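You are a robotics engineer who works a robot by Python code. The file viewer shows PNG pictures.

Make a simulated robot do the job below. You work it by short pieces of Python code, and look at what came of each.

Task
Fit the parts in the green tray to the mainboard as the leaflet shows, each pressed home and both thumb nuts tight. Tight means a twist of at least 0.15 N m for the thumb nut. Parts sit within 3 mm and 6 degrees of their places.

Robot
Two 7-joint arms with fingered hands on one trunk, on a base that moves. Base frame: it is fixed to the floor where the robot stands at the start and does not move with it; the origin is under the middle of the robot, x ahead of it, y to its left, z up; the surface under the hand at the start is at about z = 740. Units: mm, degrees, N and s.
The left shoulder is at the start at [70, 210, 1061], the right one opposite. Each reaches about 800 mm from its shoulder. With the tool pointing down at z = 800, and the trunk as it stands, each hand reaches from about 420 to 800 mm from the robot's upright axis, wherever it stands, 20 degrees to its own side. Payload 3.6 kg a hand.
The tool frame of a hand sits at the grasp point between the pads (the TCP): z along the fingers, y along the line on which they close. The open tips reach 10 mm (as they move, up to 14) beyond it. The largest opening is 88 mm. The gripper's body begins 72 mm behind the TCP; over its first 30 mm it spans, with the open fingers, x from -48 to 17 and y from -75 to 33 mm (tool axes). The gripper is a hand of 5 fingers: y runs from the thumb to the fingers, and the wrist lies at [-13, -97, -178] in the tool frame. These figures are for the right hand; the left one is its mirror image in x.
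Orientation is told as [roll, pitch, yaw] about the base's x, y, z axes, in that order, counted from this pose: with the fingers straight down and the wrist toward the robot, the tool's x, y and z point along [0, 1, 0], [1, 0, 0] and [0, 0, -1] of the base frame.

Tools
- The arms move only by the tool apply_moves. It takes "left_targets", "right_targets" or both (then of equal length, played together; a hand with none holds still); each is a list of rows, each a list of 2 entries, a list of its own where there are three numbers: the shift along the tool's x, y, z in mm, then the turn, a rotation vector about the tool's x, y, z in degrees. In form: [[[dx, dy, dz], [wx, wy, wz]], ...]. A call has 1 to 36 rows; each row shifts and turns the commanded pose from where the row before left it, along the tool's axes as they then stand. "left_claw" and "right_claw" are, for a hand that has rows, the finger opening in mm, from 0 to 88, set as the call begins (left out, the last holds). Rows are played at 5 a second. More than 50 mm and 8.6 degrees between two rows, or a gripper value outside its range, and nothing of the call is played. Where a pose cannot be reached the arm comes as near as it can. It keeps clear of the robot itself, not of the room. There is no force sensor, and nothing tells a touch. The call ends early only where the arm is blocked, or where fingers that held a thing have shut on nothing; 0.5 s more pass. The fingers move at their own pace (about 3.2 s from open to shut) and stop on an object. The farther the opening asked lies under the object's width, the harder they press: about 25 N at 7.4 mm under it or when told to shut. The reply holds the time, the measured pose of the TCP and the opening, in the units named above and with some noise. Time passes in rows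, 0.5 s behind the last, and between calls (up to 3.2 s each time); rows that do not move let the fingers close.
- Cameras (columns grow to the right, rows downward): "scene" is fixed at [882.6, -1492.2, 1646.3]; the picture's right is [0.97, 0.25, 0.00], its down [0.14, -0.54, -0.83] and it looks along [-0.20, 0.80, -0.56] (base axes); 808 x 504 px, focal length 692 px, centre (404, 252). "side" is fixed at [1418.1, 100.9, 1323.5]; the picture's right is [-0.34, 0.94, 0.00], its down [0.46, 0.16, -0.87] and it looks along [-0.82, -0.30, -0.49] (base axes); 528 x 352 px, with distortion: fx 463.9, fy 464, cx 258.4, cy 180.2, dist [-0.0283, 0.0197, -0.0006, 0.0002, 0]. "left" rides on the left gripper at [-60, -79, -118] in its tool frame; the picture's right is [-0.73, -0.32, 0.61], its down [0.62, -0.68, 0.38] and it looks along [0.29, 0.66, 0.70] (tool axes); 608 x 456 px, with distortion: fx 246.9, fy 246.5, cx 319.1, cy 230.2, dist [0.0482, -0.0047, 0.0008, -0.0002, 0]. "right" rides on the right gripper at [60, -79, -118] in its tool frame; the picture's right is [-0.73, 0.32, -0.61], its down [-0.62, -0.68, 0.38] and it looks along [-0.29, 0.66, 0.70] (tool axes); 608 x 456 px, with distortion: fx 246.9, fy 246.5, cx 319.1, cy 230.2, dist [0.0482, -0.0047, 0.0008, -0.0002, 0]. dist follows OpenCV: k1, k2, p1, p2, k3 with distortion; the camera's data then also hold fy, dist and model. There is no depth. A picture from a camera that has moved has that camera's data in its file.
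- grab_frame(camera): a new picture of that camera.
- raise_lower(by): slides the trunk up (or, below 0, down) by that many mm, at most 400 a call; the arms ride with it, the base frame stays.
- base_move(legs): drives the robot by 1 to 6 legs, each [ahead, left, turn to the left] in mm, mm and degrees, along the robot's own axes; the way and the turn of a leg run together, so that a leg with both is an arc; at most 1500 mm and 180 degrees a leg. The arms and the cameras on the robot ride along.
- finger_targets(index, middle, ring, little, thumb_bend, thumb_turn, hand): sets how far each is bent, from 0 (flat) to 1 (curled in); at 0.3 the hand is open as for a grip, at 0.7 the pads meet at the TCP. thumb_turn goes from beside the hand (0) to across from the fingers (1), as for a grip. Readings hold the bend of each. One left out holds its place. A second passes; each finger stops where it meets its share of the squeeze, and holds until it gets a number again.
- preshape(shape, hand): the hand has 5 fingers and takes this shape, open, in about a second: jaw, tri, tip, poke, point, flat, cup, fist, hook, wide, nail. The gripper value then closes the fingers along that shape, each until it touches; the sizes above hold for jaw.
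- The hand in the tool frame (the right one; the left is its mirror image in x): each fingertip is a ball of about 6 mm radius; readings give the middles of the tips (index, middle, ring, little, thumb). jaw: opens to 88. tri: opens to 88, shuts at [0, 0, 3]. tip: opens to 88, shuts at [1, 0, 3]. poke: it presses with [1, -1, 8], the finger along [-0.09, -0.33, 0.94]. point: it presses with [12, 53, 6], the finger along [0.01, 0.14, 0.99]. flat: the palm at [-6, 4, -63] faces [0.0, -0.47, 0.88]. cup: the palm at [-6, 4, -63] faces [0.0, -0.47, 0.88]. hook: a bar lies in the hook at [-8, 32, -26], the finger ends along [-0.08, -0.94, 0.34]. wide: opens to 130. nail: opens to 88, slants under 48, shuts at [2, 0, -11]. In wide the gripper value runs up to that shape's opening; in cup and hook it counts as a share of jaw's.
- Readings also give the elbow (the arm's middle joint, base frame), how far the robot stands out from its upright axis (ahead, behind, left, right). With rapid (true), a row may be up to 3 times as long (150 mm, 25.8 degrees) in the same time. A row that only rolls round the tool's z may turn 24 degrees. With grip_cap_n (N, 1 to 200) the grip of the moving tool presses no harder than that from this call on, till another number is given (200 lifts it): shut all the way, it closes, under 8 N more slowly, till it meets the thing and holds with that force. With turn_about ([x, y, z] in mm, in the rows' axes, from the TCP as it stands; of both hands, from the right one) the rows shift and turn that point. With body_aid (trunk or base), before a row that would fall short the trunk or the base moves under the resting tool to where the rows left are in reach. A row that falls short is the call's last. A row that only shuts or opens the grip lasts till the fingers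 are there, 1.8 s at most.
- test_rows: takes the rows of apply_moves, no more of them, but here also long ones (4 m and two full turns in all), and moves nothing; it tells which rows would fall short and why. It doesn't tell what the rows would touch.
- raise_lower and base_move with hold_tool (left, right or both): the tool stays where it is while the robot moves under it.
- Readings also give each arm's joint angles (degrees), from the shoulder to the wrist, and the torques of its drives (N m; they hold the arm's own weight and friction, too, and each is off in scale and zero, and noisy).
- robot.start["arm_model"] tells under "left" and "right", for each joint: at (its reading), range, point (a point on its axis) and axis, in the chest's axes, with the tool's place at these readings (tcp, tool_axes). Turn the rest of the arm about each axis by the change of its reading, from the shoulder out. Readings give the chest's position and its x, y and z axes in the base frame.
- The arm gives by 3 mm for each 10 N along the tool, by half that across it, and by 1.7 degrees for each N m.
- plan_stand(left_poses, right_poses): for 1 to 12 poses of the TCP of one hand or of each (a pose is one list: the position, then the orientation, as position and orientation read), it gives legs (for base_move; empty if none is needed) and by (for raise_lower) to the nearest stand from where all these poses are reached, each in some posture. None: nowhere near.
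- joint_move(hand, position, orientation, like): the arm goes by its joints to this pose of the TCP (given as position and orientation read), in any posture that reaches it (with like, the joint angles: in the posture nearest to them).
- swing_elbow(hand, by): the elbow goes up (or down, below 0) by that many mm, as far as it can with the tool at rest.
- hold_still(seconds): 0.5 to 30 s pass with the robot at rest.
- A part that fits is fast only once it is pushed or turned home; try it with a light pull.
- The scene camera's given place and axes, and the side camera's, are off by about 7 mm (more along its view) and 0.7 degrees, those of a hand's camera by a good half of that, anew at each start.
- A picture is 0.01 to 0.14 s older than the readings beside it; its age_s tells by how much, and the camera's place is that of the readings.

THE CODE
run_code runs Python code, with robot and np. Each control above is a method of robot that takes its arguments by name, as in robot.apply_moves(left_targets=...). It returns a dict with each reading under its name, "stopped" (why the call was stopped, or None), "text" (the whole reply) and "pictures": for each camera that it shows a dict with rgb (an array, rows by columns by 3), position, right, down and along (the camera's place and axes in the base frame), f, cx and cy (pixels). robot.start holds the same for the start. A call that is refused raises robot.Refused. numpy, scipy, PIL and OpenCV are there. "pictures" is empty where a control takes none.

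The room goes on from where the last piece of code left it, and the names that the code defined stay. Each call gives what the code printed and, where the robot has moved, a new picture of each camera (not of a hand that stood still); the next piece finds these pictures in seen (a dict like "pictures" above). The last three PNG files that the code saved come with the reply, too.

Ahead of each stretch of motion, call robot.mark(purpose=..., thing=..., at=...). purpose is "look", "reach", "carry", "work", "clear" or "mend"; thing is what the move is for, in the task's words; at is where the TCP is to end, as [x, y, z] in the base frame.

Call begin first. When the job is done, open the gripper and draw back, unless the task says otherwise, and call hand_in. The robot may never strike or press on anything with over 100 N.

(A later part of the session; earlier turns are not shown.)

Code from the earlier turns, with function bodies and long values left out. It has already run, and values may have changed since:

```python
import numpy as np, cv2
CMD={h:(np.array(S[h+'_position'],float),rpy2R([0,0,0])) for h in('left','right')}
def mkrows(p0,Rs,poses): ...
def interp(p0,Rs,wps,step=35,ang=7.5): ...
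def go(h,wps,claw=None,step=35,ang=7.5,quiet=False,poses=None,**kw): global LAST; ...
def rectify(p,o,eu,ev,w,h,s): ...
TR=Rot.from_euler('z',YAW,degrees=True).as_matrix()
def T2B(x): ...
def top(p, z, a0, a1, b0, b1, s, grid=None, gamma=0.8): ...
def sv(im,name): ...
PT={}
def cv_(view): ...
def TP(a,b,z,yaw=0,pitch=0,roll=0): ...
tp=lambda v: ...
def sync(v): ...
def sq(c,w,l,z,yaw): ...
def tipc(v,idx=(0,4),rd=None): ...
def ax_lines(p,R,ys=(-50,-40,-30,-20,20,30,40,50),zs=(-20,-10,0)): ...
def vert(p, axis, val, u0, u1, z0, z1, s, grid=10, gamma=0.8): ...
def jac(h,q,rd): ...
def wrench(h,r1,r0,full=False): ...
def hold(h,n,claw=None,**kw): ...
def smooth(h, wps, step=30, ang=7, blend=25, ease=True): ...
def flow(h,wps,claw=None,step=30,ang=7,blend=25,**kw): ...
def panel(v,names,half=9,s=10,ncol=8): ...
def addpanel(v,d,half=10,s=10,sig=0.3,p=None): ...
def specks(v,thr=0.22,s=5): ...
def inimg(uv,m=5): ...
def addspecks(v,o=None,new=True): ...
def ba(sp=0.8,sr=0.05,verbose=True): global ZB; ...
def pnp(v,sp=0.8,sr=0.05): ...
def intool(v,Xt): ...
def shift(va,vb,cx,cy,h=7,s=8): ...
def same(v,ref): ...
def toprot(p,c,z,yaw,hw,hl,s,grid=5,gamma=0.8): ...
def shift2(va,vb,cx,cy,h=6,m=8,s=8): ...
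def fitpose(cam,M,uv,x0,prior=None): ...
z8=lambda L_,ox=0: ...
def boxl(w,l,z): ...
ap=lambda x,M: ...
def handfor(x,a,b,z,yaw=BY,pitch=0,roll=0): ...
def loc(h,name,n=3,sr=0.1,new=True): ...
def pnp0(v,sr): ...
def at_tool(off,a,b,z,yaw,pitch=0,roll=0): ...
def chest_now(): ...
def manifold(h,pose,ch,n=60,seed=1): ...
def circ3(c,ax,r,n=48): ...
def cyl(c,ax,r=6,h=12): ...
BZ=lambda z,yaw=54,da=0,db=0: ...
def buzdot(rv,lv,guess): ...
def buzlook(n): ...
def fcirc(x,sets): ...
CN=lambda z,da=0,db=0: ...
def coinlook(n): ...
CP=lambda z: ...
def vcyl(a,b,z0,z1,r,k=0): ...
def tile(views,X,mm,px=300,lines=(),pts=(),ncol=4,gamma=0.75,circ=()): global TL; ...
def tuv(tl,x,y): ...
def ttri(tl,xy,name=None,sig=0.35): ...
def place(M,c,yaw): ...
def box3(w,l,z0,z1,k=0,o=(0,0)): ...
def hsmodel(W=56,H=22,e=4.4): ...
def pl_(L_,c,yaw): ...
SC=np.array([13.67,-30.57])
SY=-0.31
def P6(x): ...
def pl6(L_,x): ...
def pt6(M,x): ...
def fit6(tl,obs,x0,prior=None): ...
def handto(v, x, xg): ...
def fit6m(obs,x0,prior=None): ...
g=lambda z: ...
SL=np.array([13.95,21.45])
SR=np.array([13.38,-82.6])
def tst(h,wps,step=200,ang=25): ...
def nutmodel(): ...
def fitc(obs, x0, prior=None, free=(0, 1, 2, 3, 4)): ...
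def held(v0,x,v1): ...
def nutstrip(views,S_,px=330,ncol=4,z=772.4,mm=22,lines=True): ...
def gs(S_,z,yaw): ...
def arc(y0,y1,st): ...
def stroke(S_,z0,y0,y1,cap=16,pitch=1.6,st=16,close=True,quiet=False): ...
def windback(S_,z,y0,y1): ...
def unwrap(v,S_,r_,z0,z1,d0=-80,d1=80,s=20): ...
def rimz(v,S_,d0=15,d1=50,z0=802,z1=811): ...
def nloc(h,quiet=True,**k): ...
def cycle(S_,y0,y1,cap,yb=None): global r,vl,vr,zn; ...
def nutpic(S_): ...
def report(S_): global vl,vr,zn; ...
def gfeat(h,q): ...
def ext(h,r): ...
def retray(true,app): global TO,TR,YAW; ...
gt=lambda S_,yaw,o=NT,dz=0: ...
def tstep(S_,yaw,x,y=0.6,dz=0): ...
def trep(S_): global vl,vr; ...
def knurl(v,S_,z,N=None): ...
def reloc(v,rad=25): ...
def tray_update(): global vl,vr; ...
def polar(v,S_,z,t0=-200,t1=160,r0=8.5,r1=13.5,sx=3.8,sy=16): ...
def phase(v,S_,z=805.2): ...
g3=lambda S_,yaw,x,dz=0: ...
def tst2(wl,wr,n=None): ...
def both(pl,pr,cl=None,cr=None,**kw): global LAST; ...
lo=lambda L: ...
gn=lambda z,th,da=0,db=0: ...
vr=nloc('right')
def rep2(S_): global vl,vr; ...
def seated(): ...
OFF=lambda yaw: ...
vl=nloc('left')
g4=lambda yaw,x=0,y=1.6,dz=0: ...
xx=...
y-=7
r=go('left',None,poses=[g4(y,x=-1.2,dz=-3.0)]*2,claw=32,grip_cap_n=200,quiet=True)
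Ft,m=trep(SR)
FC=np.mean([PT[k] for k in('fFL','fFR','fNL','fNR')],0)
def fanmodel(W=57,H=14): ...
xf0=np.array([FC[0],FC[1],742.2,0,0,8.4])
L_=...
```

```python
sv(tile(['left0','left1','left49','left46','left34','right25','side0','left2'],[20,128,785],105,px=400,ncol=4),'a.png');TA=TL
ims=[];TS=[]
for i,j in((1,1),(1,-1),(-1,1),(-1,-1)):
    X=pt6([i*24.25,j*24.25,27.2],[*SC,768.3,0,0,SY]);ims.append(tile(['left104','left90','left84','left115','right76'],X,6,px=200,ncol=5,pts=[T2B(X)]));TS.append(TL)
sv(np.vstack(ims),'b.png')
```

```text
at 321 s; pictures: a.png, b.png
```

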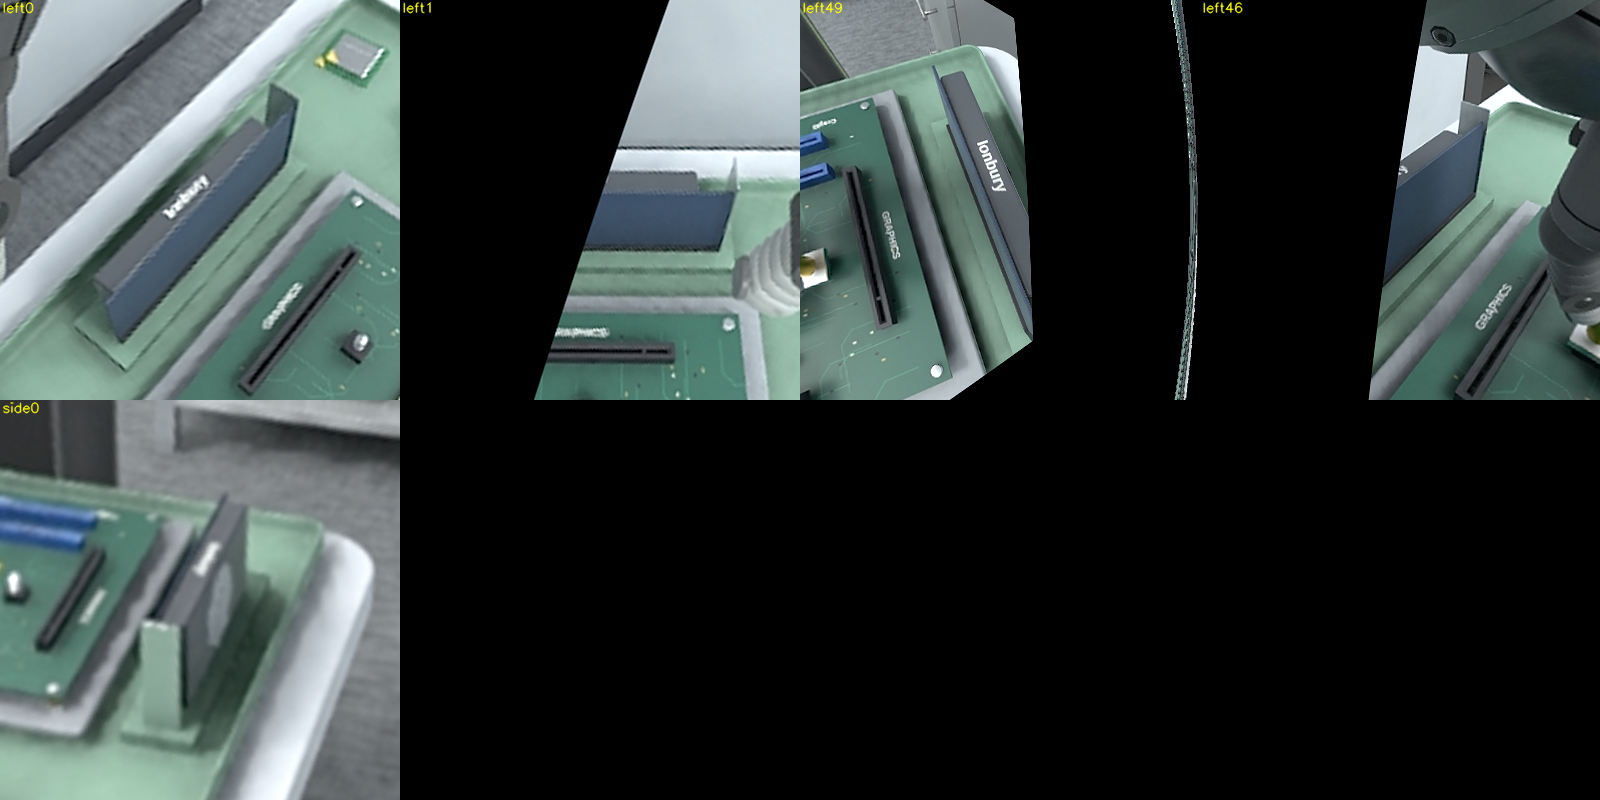

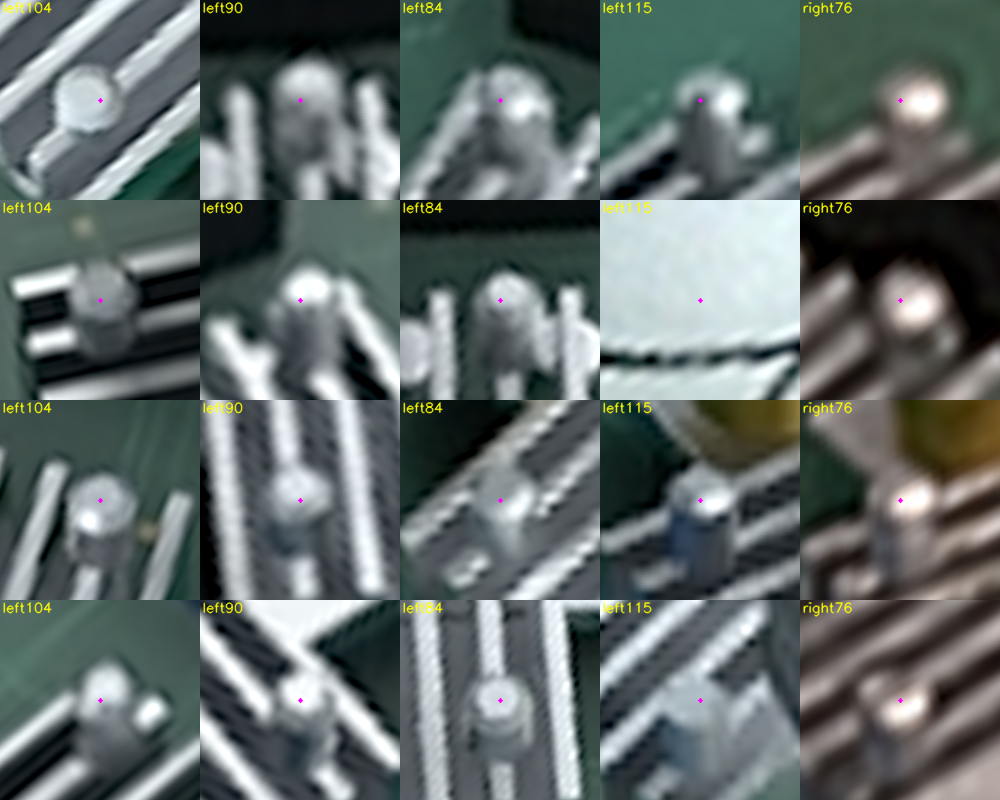

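```python
ob=[]
for tl,(i,j),L in zip(TS,((1,1),(1,-1),(-1,1),(-1,-1)),([(88,100),(308,94),(513,100),(710,100),(913,102)],[(101,95),(305,98),(506,103),(912,100)],[(101,106),(300,98),(503,100),(700,99),(903,100)],[(104,96),(301,101),(500,105),(697,100),(895,102)])):
    ob+=[(tl,[i*24.25,j*24.25,27.2],xy) for xy in L];ttri(tl,L)
XH=fit6m(ob,np.array([*SC,768.3,0,0,SY]),prior=[5,5,5,.05,.05,5])
sync(vl);sync(vr)
FY=8.4;FO=np.array([-6.5,0,0])
wl=[TP(16,-81,835,-17),TP(25,0,848,-35),TP(37,110,852,-60)]
wr=[at_tool(FO,-32,-215,815,15),at_tool(FO,*FC[:2],785,FY),at_tool(FO,*FC[:2],769,FY)]
tst2(wl,wr)
robot.mark(purpose='reach',thing='fan',at=at_tool(FO,*FC[:2],754.5,FY)[0].round(0).tolist())
LAST=robot.preshape(shape='tri',hand='right')
pl=smooth('left',wl,step=30,blend=14);pr=smooth('right',wr,step=20,blend=14);print(len(pl),len(pr))
r=both(pl,pr,cr=68)
vl=nloc('left');vr=nloc('right');print(r['right_fingertips'],r['right_joint angles'])
sv(tile([vl,vr],[*FC[:2],755],60,px=600,ncol=2,lines=pl6(fanmodel(),xf0),circ=tipc(vr,(0,1,4))),'a.png')
```

```text
None [ 38.53  -6.99 795.4 ] [[-0.1, -0.1], [0.0, -0.0], [-0.2, 0.0], [0.2, -0.2], [-0.1, -0.1]]
None [ 37.81 -55.38 795.46] [[-0.2, 0.3], [0.1, -0.1], [-0.1, -0.4], [-0.5, -0.1]]
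None [-10.24  -6.13 795.33] [[-0.2, -0.1], [-0.1, 0.1], [-0.2, 0.0], [0.1, -0.3], [-0.1, 0.0]]
None [-11.   -54.64 795.64] [[0.0, 0.0], [0.2, 0.0], [-0.1, -0.1], [0.1, 0.1], [0.1, -0.1]]
pose [ 13.74 -30.78 768.23  -0.01  -0.    -0.94] +- [0.06 0.05 0.09 0.05 0.05 0.08] res px [0.4 0.1 0.2 0.1 0.3 0.2 0.3 0.2 0.7 0.2 0.3 0.4 0.5 0.2 0.3 0.2 0.2 0.2
 0.2]
3 rows: every row is in reach
10 10
left116 pnp n 27 rms px 0.13 | tool [ 36.98 109.64 850.38] cmd- [0.02 0.36 1.62]
right101 pnp n 17 rms px 0.08 | tool [ -29.08 -188.35  767.99] cmd- [ 0.26 -1.73  1.01]
[[7.8, 41.7, 2.8], [-7.1, 40.3, 2.7], [-20.5, -6.1, -47.2], [-30.7, -6.8, -51.7], [-0.3, -42.6, 3.6]] [97.4, 23.2, -121.3, 128.1, 38.8, -73.7, 112.2]
at 325 s; pictures: scene, right, left, side, a.png
```

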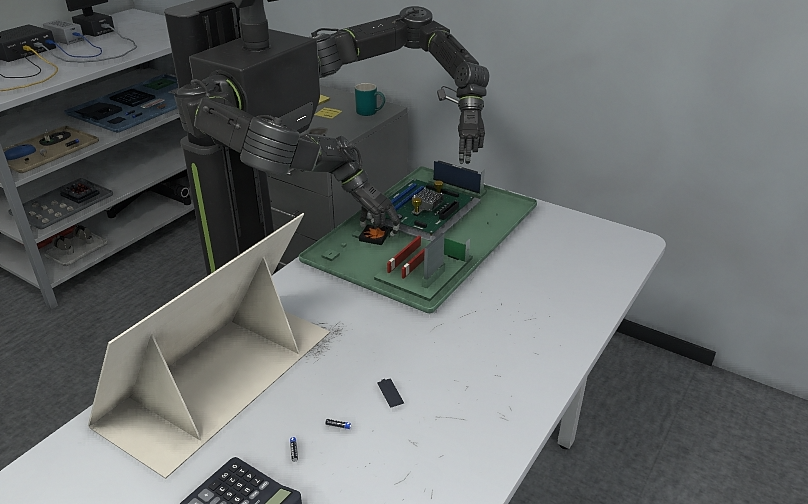

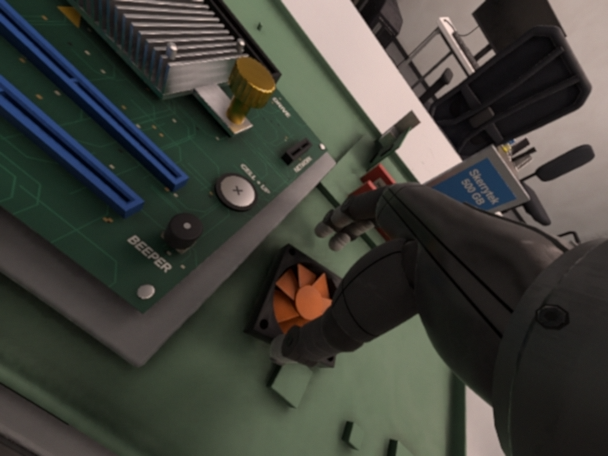

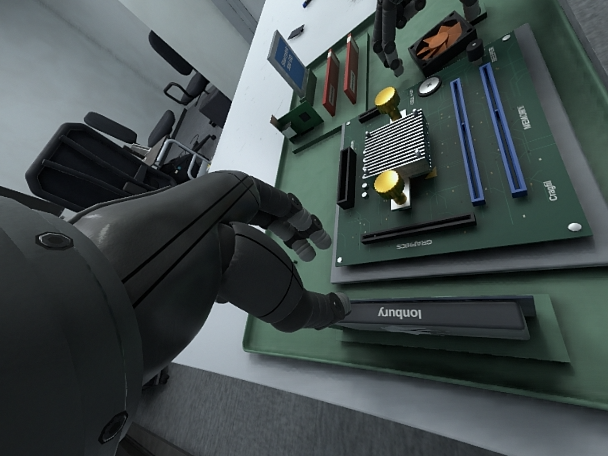

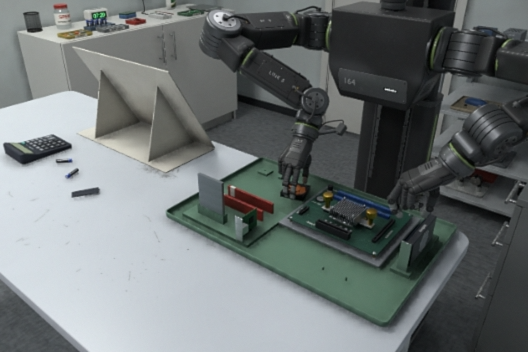

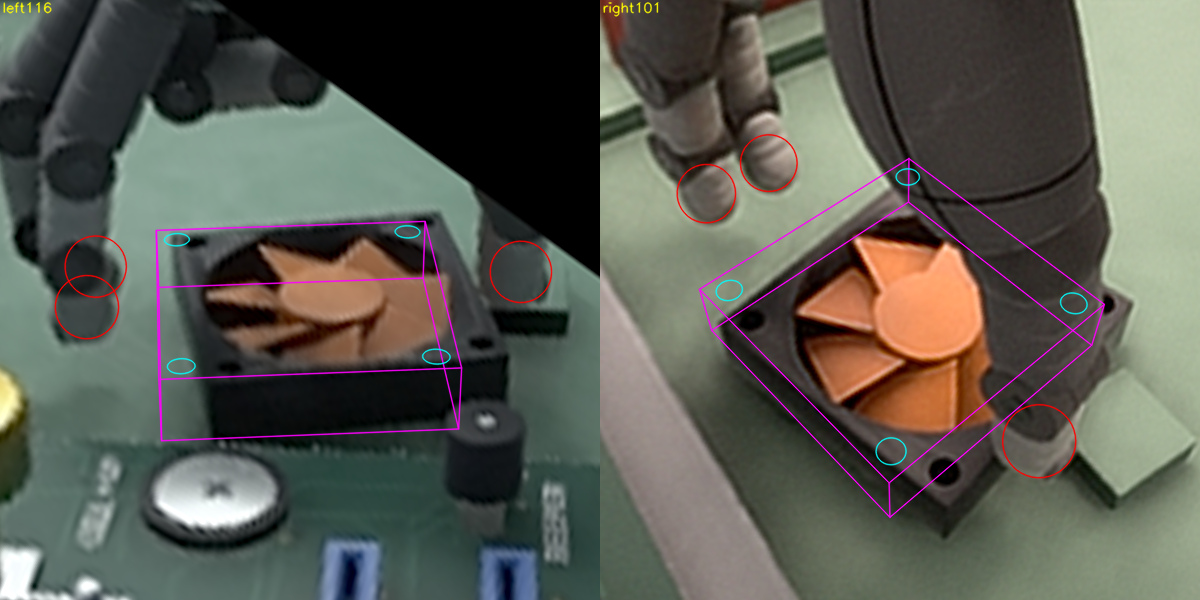

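```python
TA=TL;h_=24.25
xf0=fit6(TA,[([h_,h_,14],(229,367)),([-h_,h_,14],(481,343)),([h_,-h_,14],(193,243)),([h_,h_,14],(751,321)),([-h_,h_,14],(944,471))],xf0,prior=[20,20,0.1,.1,.1,20])
print(ext('right',LAST),LAST['text'].split('\n')[-3:])
sv(np.hstack([top(cv_(v),748.2,-100,20,-260,-140,5,grid=10) for v in('right100',vr)]),'a.png')
sv(tile([vl,vr],[-55,-200,755],35,px=600,ncol=2,lines=pl6(fanmodel(),xf0)+pl6(box3(20,20,0,6,2),[-72,-215.2,742.2,0,0,0]),circ=tipc(vr,(0,1,4))),'b.png')
```

```text
pose [ -33.96 -198.66  742.2     0.01   -0.     15.07] +- [0.15 0.16 0.09 0.1  0.1  0.28] res px [0.3 0.3 0.2 0.1 0.1]
[ 0.41 -0.46 -1.16  0.   -0.   -0.05] ['stands out: [534.0, 267.0, 567.0, 376.0]', 'chest position: [96.8, 23.0, 1059.7]', 'chest axes: [[0.9479, -0.3186, -0.0026], [0.3186, 0.9479, -0.0011], [0.0028, 0.0002, 1.0]]']
at 325 s; pictures: a.png, b.png
```

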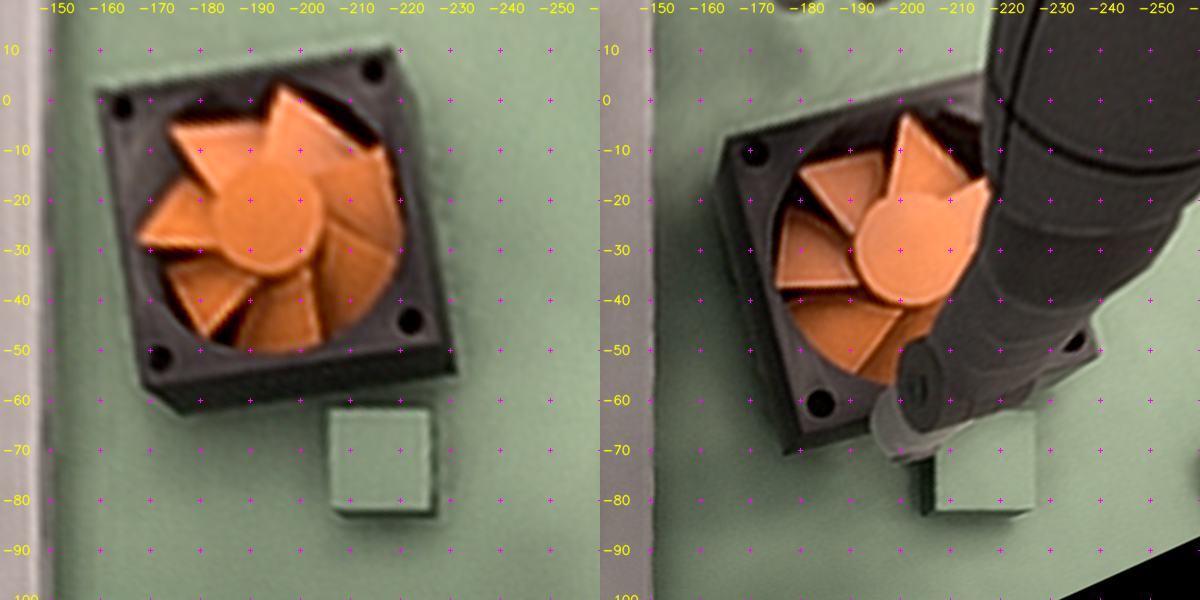

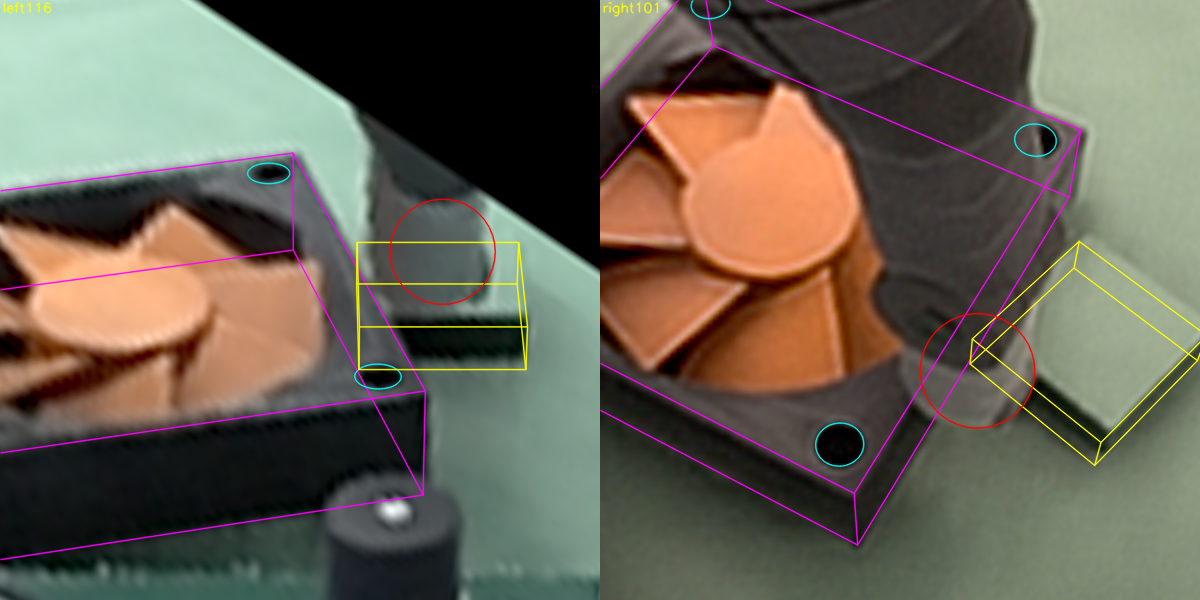

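```python
sync(vr);FY=xf0[5];FC=xf0[:3];FO=np.array([-13.5,0,0]);r0=LAST
wr=[at_tool(FO,*FC[:2],770,FY),at_tool(FO,*FC[:2],754.8,FY)]
r=go('right',None,poses=interp(*CMD['right'],[wr[0]],step=4,ang=3)+[at_tool(FO,*FC[:2],z,FY) for z in(767,762,757.5,754.8)],quiet=True)
print(ext('right',r))
vl=nloc('left');vr=nloc('right');print(intool(vr,pt6([0,0,14],xf0)))
sv(tile([vl,vr],[*FC[:2],755],60,px=600,ncol=2,lines=pl6(fanmodel(),xf0),circ=tipc(vr,(0,1,4))),'a.png')
```

```text
[ 0.38 -0.63 -0.76 -0.    0.    0.  ]
left117 pnp n 27 rms px 0.11 | tool [ 36.93 109.55 850.43] cmd- [0.07 0.45 1.57]
right102 pnp n 17 rms px 0.13 | tool [ -36.79 -185.89  755.53] cmd- [-0.68  0.26 -0.73]
[-13.07  -0.56  -0.64]
at 328 s; pictures: scene, right, side, a.png
```

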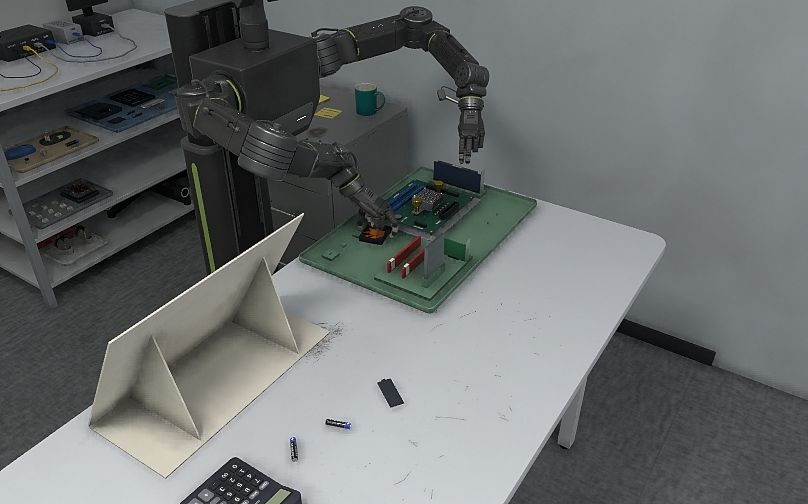

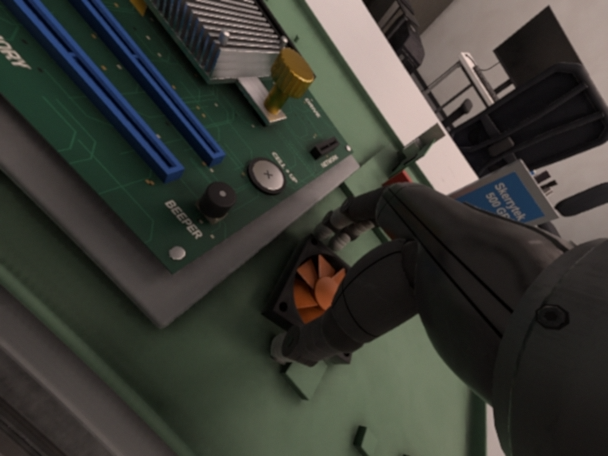

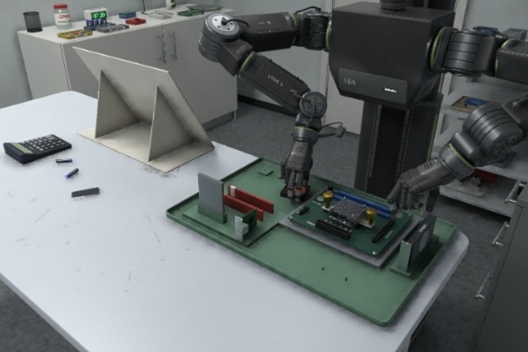

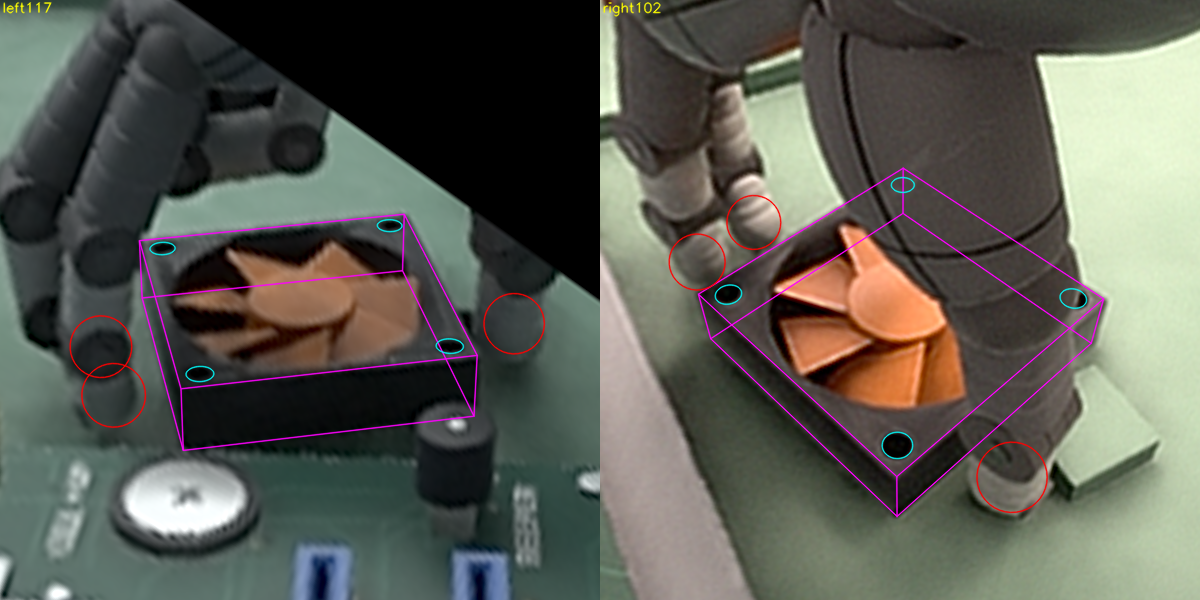

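```python
r=go('right',None,claw=46,poses=[at_tool(FO,*FC[:2],754.0,FY)]*5,grip_cap_n=18,quiet=True);print(r['right_finger_gap'],r['right_fingertips'])
FB=np.array([-13.2,0,12.3])
wps=[at_tool(FB,*FC[:2],790,FY),at_tool(FB,-25,-175,828,12),at_tool(FB,*XH[:2],828,XH[5]),at_tool(FB,*XH[:2],810,XH[5])]
ps=smooth('right',wps,step=22,blend=14)+[at_tool(FB,*XH[:2],z,XH[5]) for z in(805,802)]
t_=robot.test_rows(right_targets=mkrows(*CMD['right'],ps))['text'];print(t_[:300])
if 48<r['right_finger_gap']<59 and t_.startswith('every'):
    robot.mark(purpose='carry',thing='fan',at=at_tool(FB,*XH[:2],790.3,XH[5])[0].round(0).tolist())
    r=go('right',None,poses=ps,quiet=True);print(r['right_joint angles'],r['chest position'])
vl=nloc('left');vr=nloc('right');x=np.r_[XH[:2],802,0,0,XH[5]]
sv(np.vstack([tile([vl,vr],[*XH[:2],806],48,px=600,ncol=2,lines=pl6(fanmodel(),x)),tile([vl,vr],[*XH[:2],806],48,px=600,ncol=2,gamma=0.55)]),'a.png');TA=TL
```

```text
51.5 [[8.0, 33.8, 3.6], [-7.0, 33.1, 3.3], [-21.4, -5.7, -53.7], [-30.5, -5.2, -57.5], [0.0, -31.6, 2.8]]
every row is in reach
right fingertips at the last pose, as now bent (base frame): [[606.0, 10.0, 812.0], [602.0, -3.0, 812.0], [561.0, -4.0, 869.0], [557.0, -13.0, 873.0], [543.0, 25.0, 812.0]]
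[97.0, -7.0, -108.0, 93.9, 58.6, -80.6, 109.6] [97.0, 23.7, 1057.1]
left118 pnp n 28 rms px 0.14 | tool [ 37.02 109.54 850.35] cmd- [-0.02  0.46  1.65]
right103 pnp n 9 rms px 0.08 | tool [ 14.55 -17.89 814.91] cmd- [-0.59  0.3  -0.61]
at 333 s; pictures: scene, right, side, a.png
```

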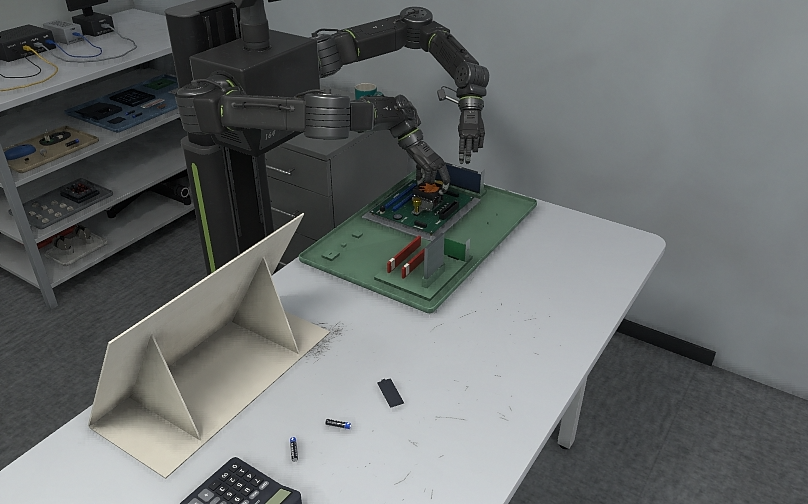

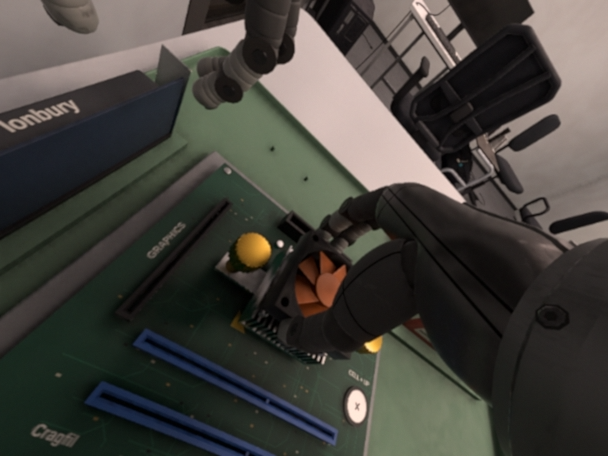

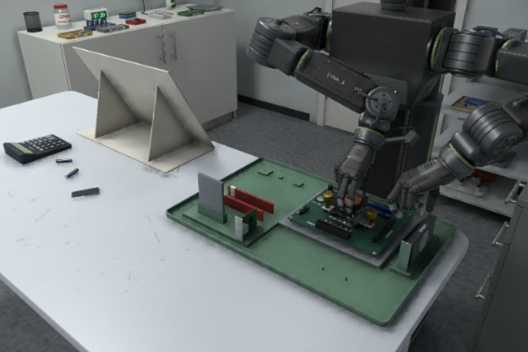

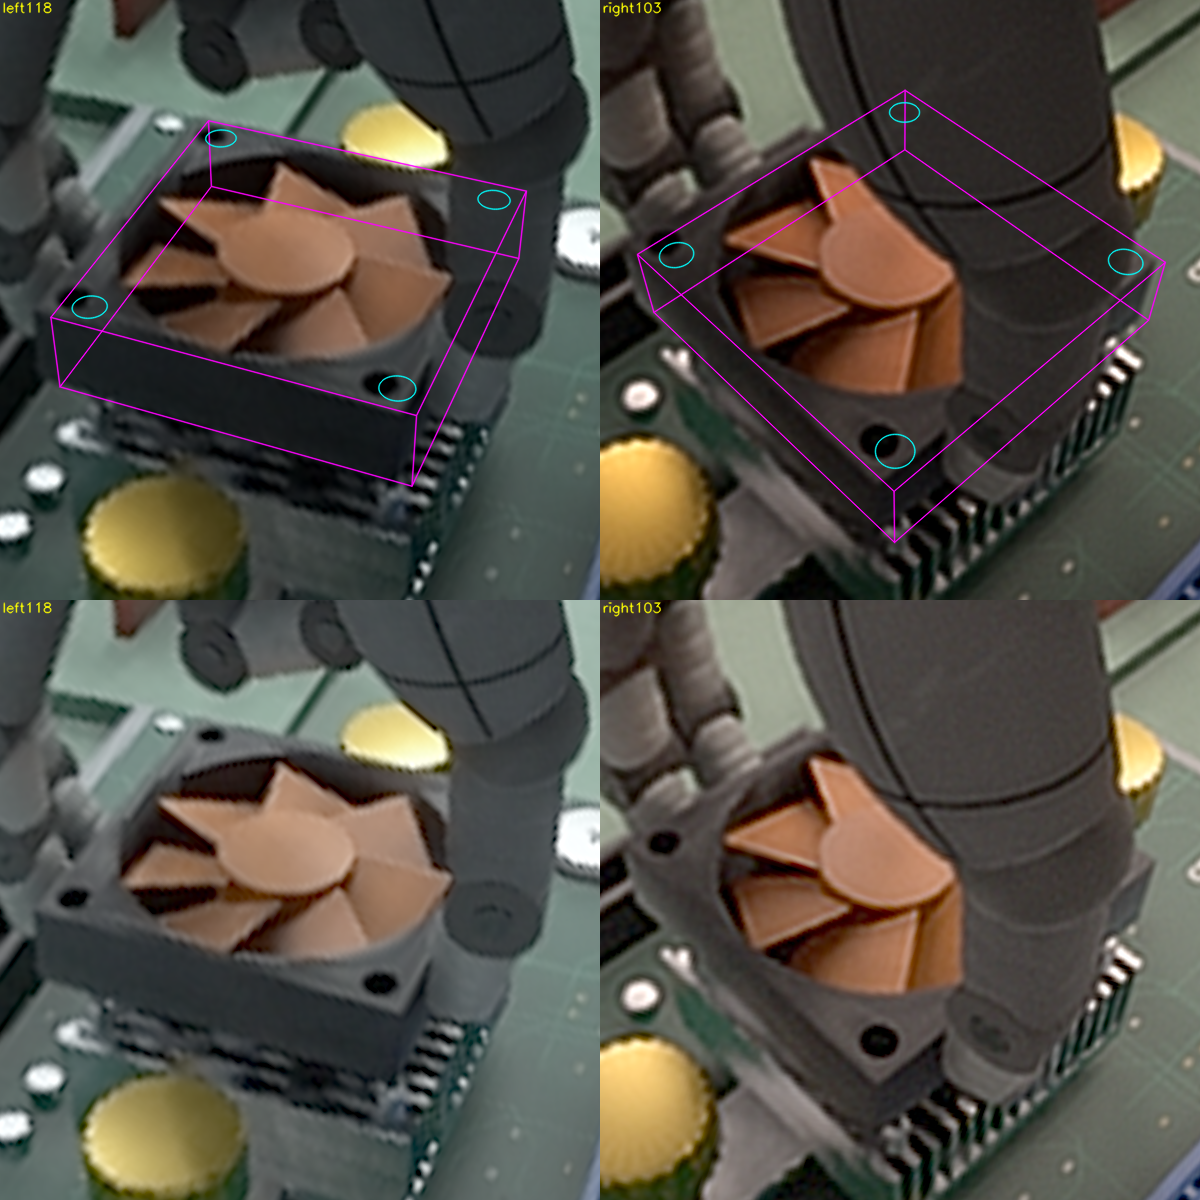

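```python
xf=fit6(TA,[([h_,h_,14],(72,298)),([-h_,h_,14],(380,383)),([h_,-h_,14],(210,135)),([h_,h_,14],(664,241)),([-h_,h_,14],(879,441)),([-28.5,-28.5,14],(1152,261))],x)
ttri(TA,[(286,254),(886,260)]);print(pt6([0,0,14],xf))
VF=vr;sync(vr);gf=lambda z:handto(VF,xf,[*XH[:2],z,0,0,XH[5]]);r0=LAST
t_=robot.test_rows(right_targets=mkrows(*CMD['right'],[gf(800),gf(790),gf(782)]))['text'];print(t_[:200])
if t_.startswith('every'):
    r=go('right',None,poses=[gf(801),gf(799)],quiet=True)
    vl=nloc('left');vr=nloc('right');print(held(VF,xf,vr),ext('right',r));x=np.r_[XH[:2],799,0,0,XH[5]]
    sv(np.vstack([tile([vl,vr],[*XH[:2],806],48,px=600,ncol=2,lines=pl6(fanmodel(),x),gamma=0.55),tile([vl,vr],[*XH[:2],806],48,px=600,ncol=2,gamma=0.55)]),'a.png');TA=TL
```

```text
pose [ 15.96 -29.93 802.56   1.27  -0.82  -1.48] +- [0.24 0.3  0.33 0.36 0.4  0.22] res px [0.4 0.1 0.  0.1 0.1 0.1]
None [ 15.35 -29.25 815.77] [[0.2, 0.1], [0.3, -0.2]]
[ 15.75 -30.24 816.56]
every row is in reach
right fingertips at the last pose, as now bent (base frame): [[604.0, 10.0, 791.0], [599.0, -3.0, 791.0], [561.0, -3.0, 850.0], [557.0, -12.0, 854.0], [540.0, 25.0, 791.0]]
left119 pnp n 28 rms px 0.13 | tool [ 37.03 109.55 850.34] cmd- [-0.03  0.45  1.66]
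right104 pnp n 11 rms px 0.08 | tool [ 12.46 -18.42 810.99] cmd- [-0.07 -0.06  0.12]
[ 13.77 -30.72 798.88  -0.02   0.16  -0.94] [-1.22 -1.11  0.56 -0.   -0.   -0.03]
at 334 s; pictures: scene, right, side, a.png
```

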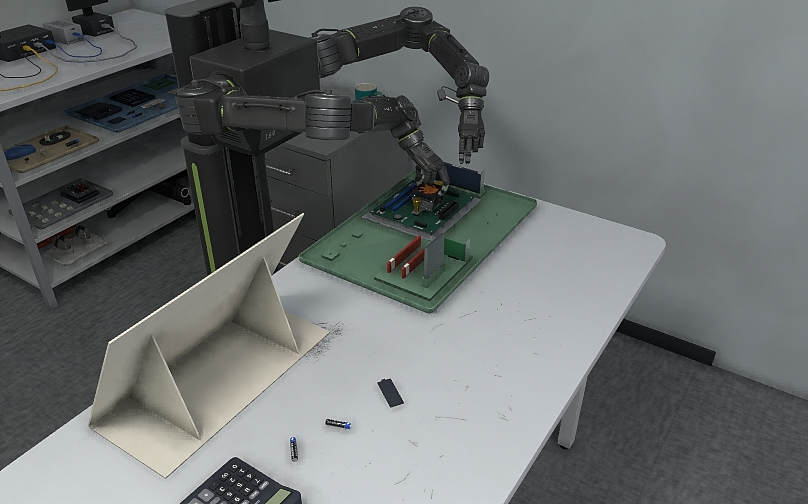

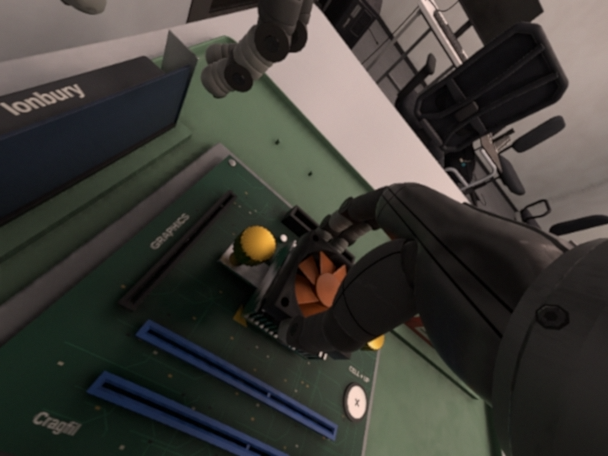

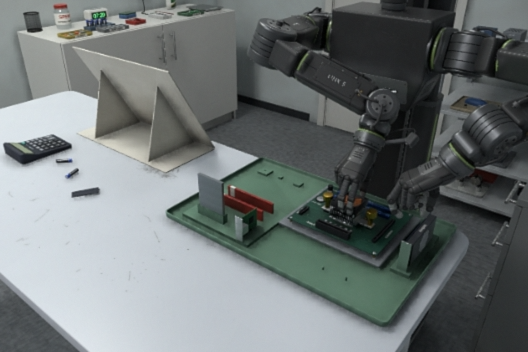

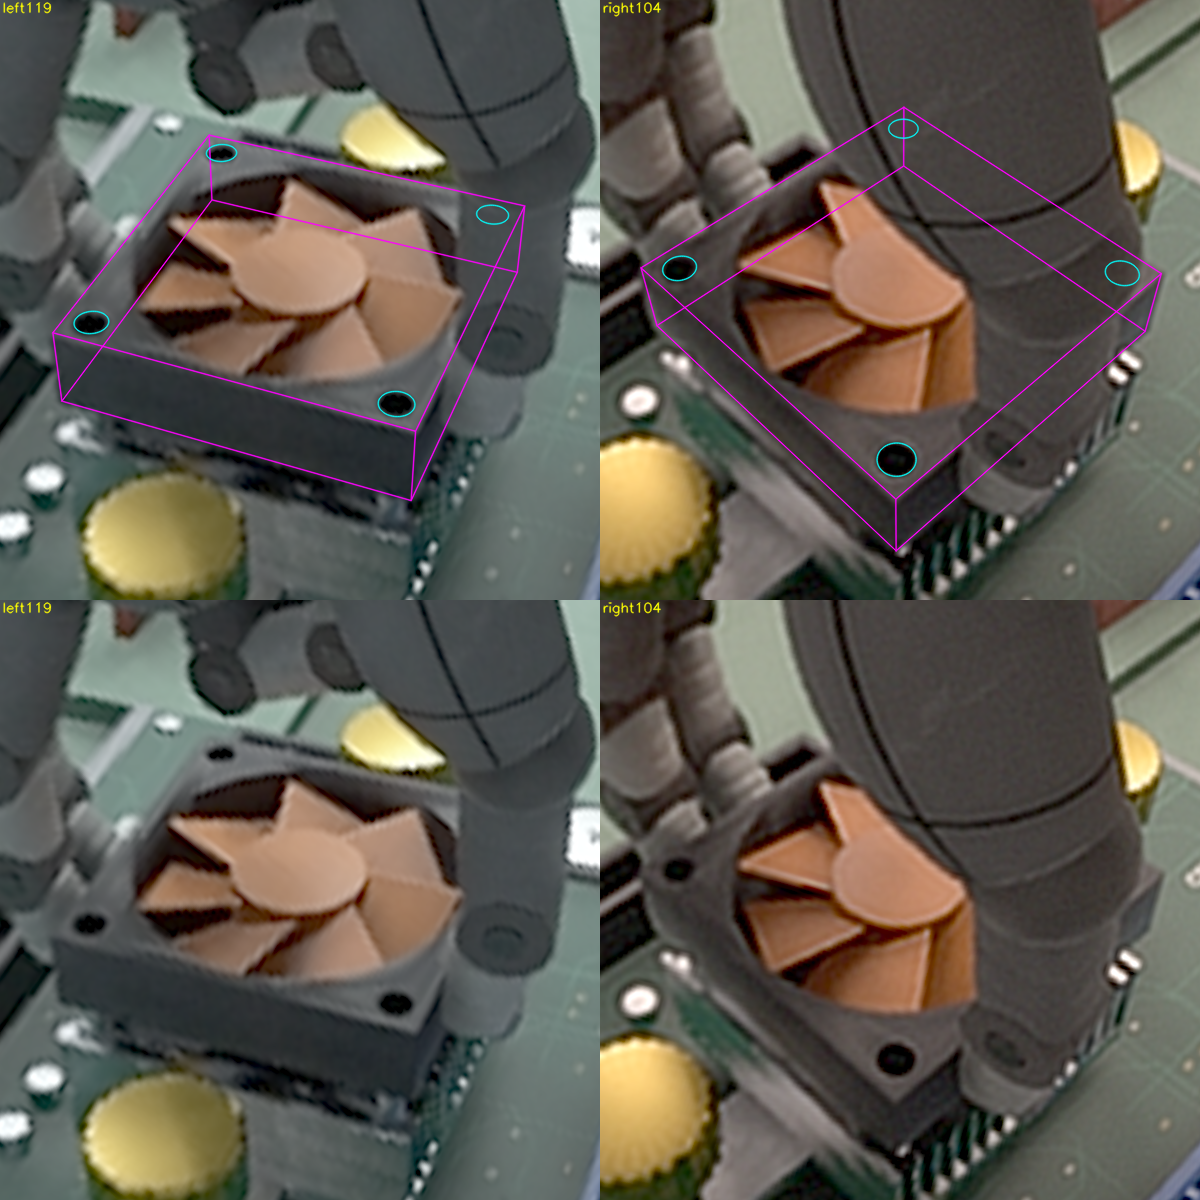

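```python
r0=LAST
robot.mark(purpose='work',thing='fan',at=gf(790.3)[0].round(0).tolist())
r=go('right',None,poses=[gf(z) for z in(797.5,796,794.5,792.5,790.3)],quiet=True,grip_cap_n=25,claw=42)
vl=nloc('left');vr=nloc('right');print(held(VF,xf,vr),wrench('right',r,r0));x=np.r_[XH[:2],790.3,0,0,XH[5]]
sv(np.vstack([tile([vl,vr],[*XH[:2],798],48,px=600,ncol=2,lines=pl6(fanmodel(),x),gamma=0.55),tile([vl,vr],[*XH[:2],798],48,px=600,ncol=2,gamma=0.55)]),'a.png');TA=TL
```

```text
left120 pnp n 33 rms px 0.11 | tool [ 36.92 109.57 850.61] cmd- [0.08 0.43 1.39]
right105 pnp n 8 rms px 0.08 | tool [ 12.6  -18.31 802.93] cmd- [-0.2  -0.18 -0.52]
[ 13.9  -30.62 790.83  -0.05   0.15  -0.99] [1.25 0.06 1.13]
at 335 s; pictures: scene, right, side, a.png
```

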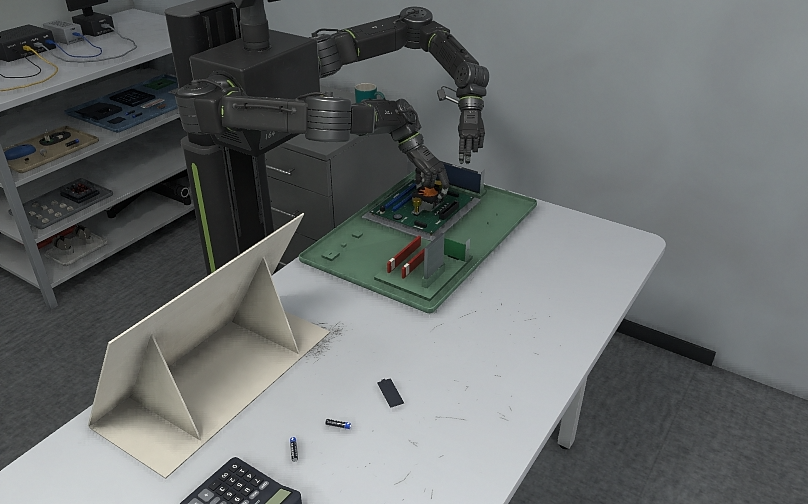

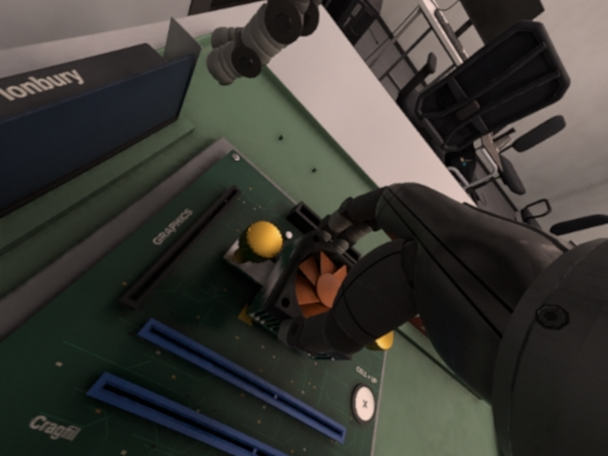

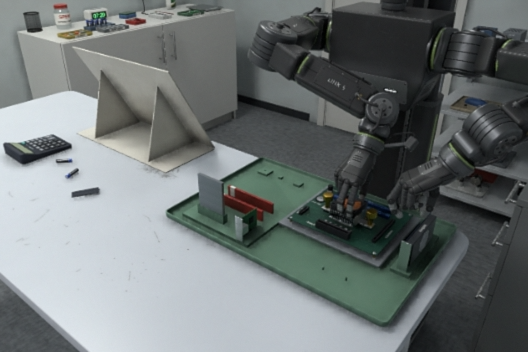

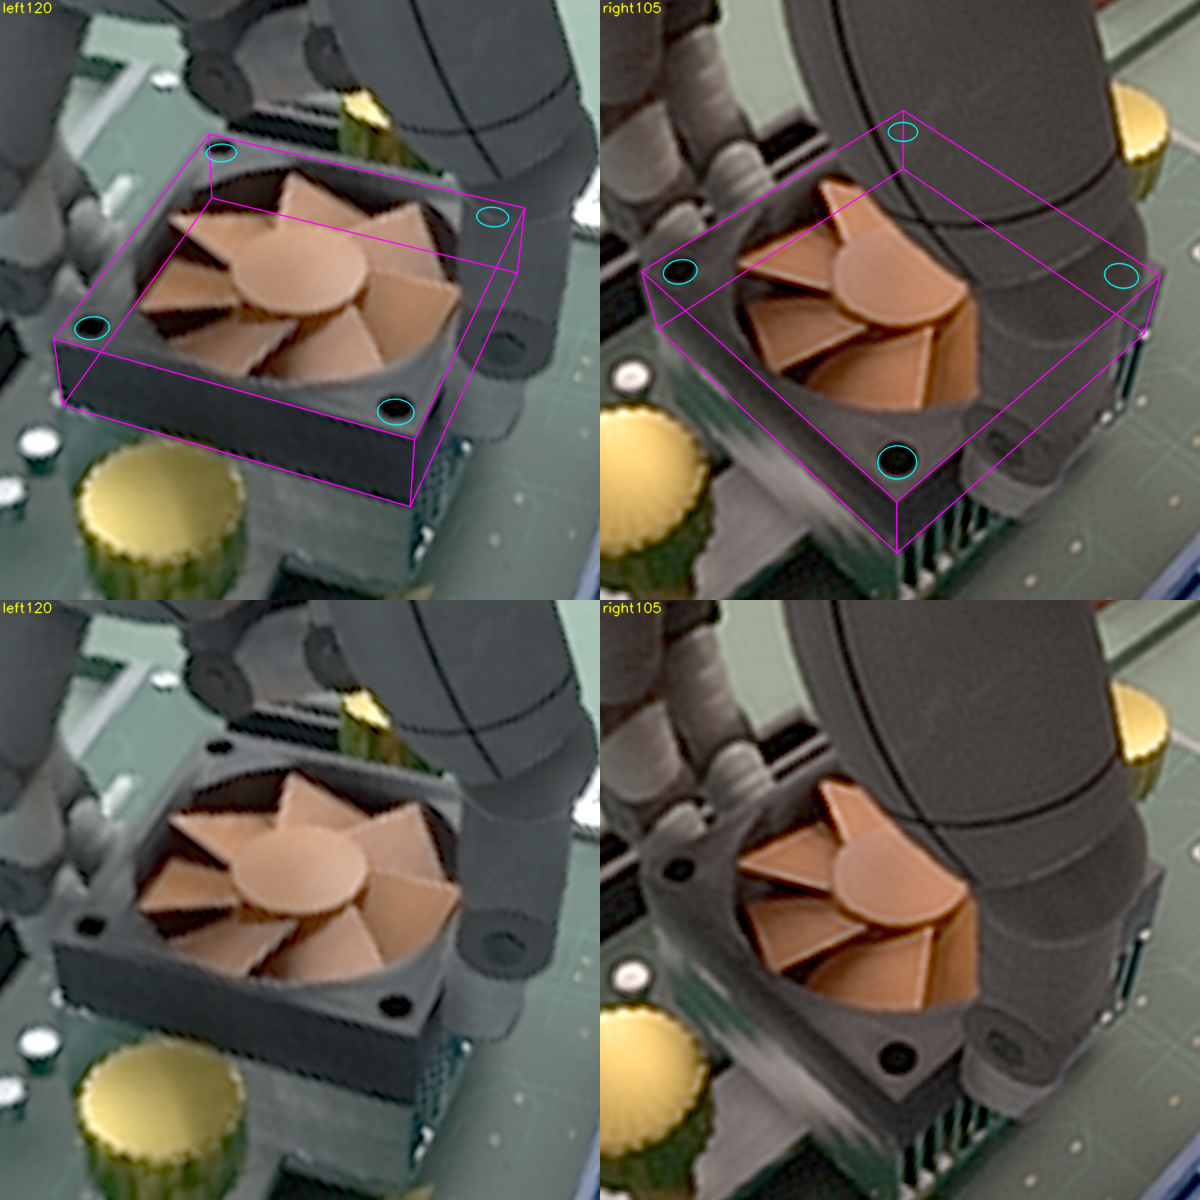

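```python
r=go('right',None,poses=[gf(z) for z in(788.5,786.5,784.5,782.5)],quiet=True)
vl=nloc('left');vr=nloc('right');print(held(VF,xf,vr),wrench('right',r,r0))
sv(np.vstack([tile([vl,vr],[*XH[:2],798],48,px=600,ncol=2,lines=pl6(fanmodel(),x),gamma=0.55),tile([vl,vr],[*XH[:2],798],48,px=600,ncol=2,gamma=0.55)]),'a.png');TA=TL
def holes(v,x,ij=((1,1),(-1,1),(1,-1),(-1,-1))):
    out=[]
    for i,j in ij:
        X=pt6([i*h_,j*h_,14],x);im=rectify(cv_(v),T2B(X+[4,4,0]),-TR[:,1],-TR[:,0],8,8,10).mean(2);yy,xx=np.mgrid[:80,:80];m=np.hypot(yy-40,xx-40)<38
        w=np.clip(np.percentile(im[m],70)*0.75+im[m].min()*0.25-im,0,None)*m;out.append([4-(w*yy).sum()/w.sum()/10,4-(w*xx).sum()/w.sum()/10])
    return np.round(out,2).tolist()
for v in('left120',vl):print(v,holes(v,x)[:3])
```

```text
left121 pnp n 30 rms px 0.12 | tool [ 36.16 109.23 850.57] cmd- [0.84 0.77 1.43]
right106 pnp n 8 rms px 0.09 | tool [ 12.45 -18.49 801.2 ] cmd- [-0.06  0.   -6.59]
[ 13.83 -30.77 789.08   0.1   -0.22  -1.04] [ 3.    1.05 13.33]
left120 [[0.3, -0.28], [0.28, -1.0], [0.77, -1.31]]
left121 [[0.14, -0.19], [-0.02, -0.33], [0.38, -0.31]]
at 336 s; pictures: scene, side, a.png
```

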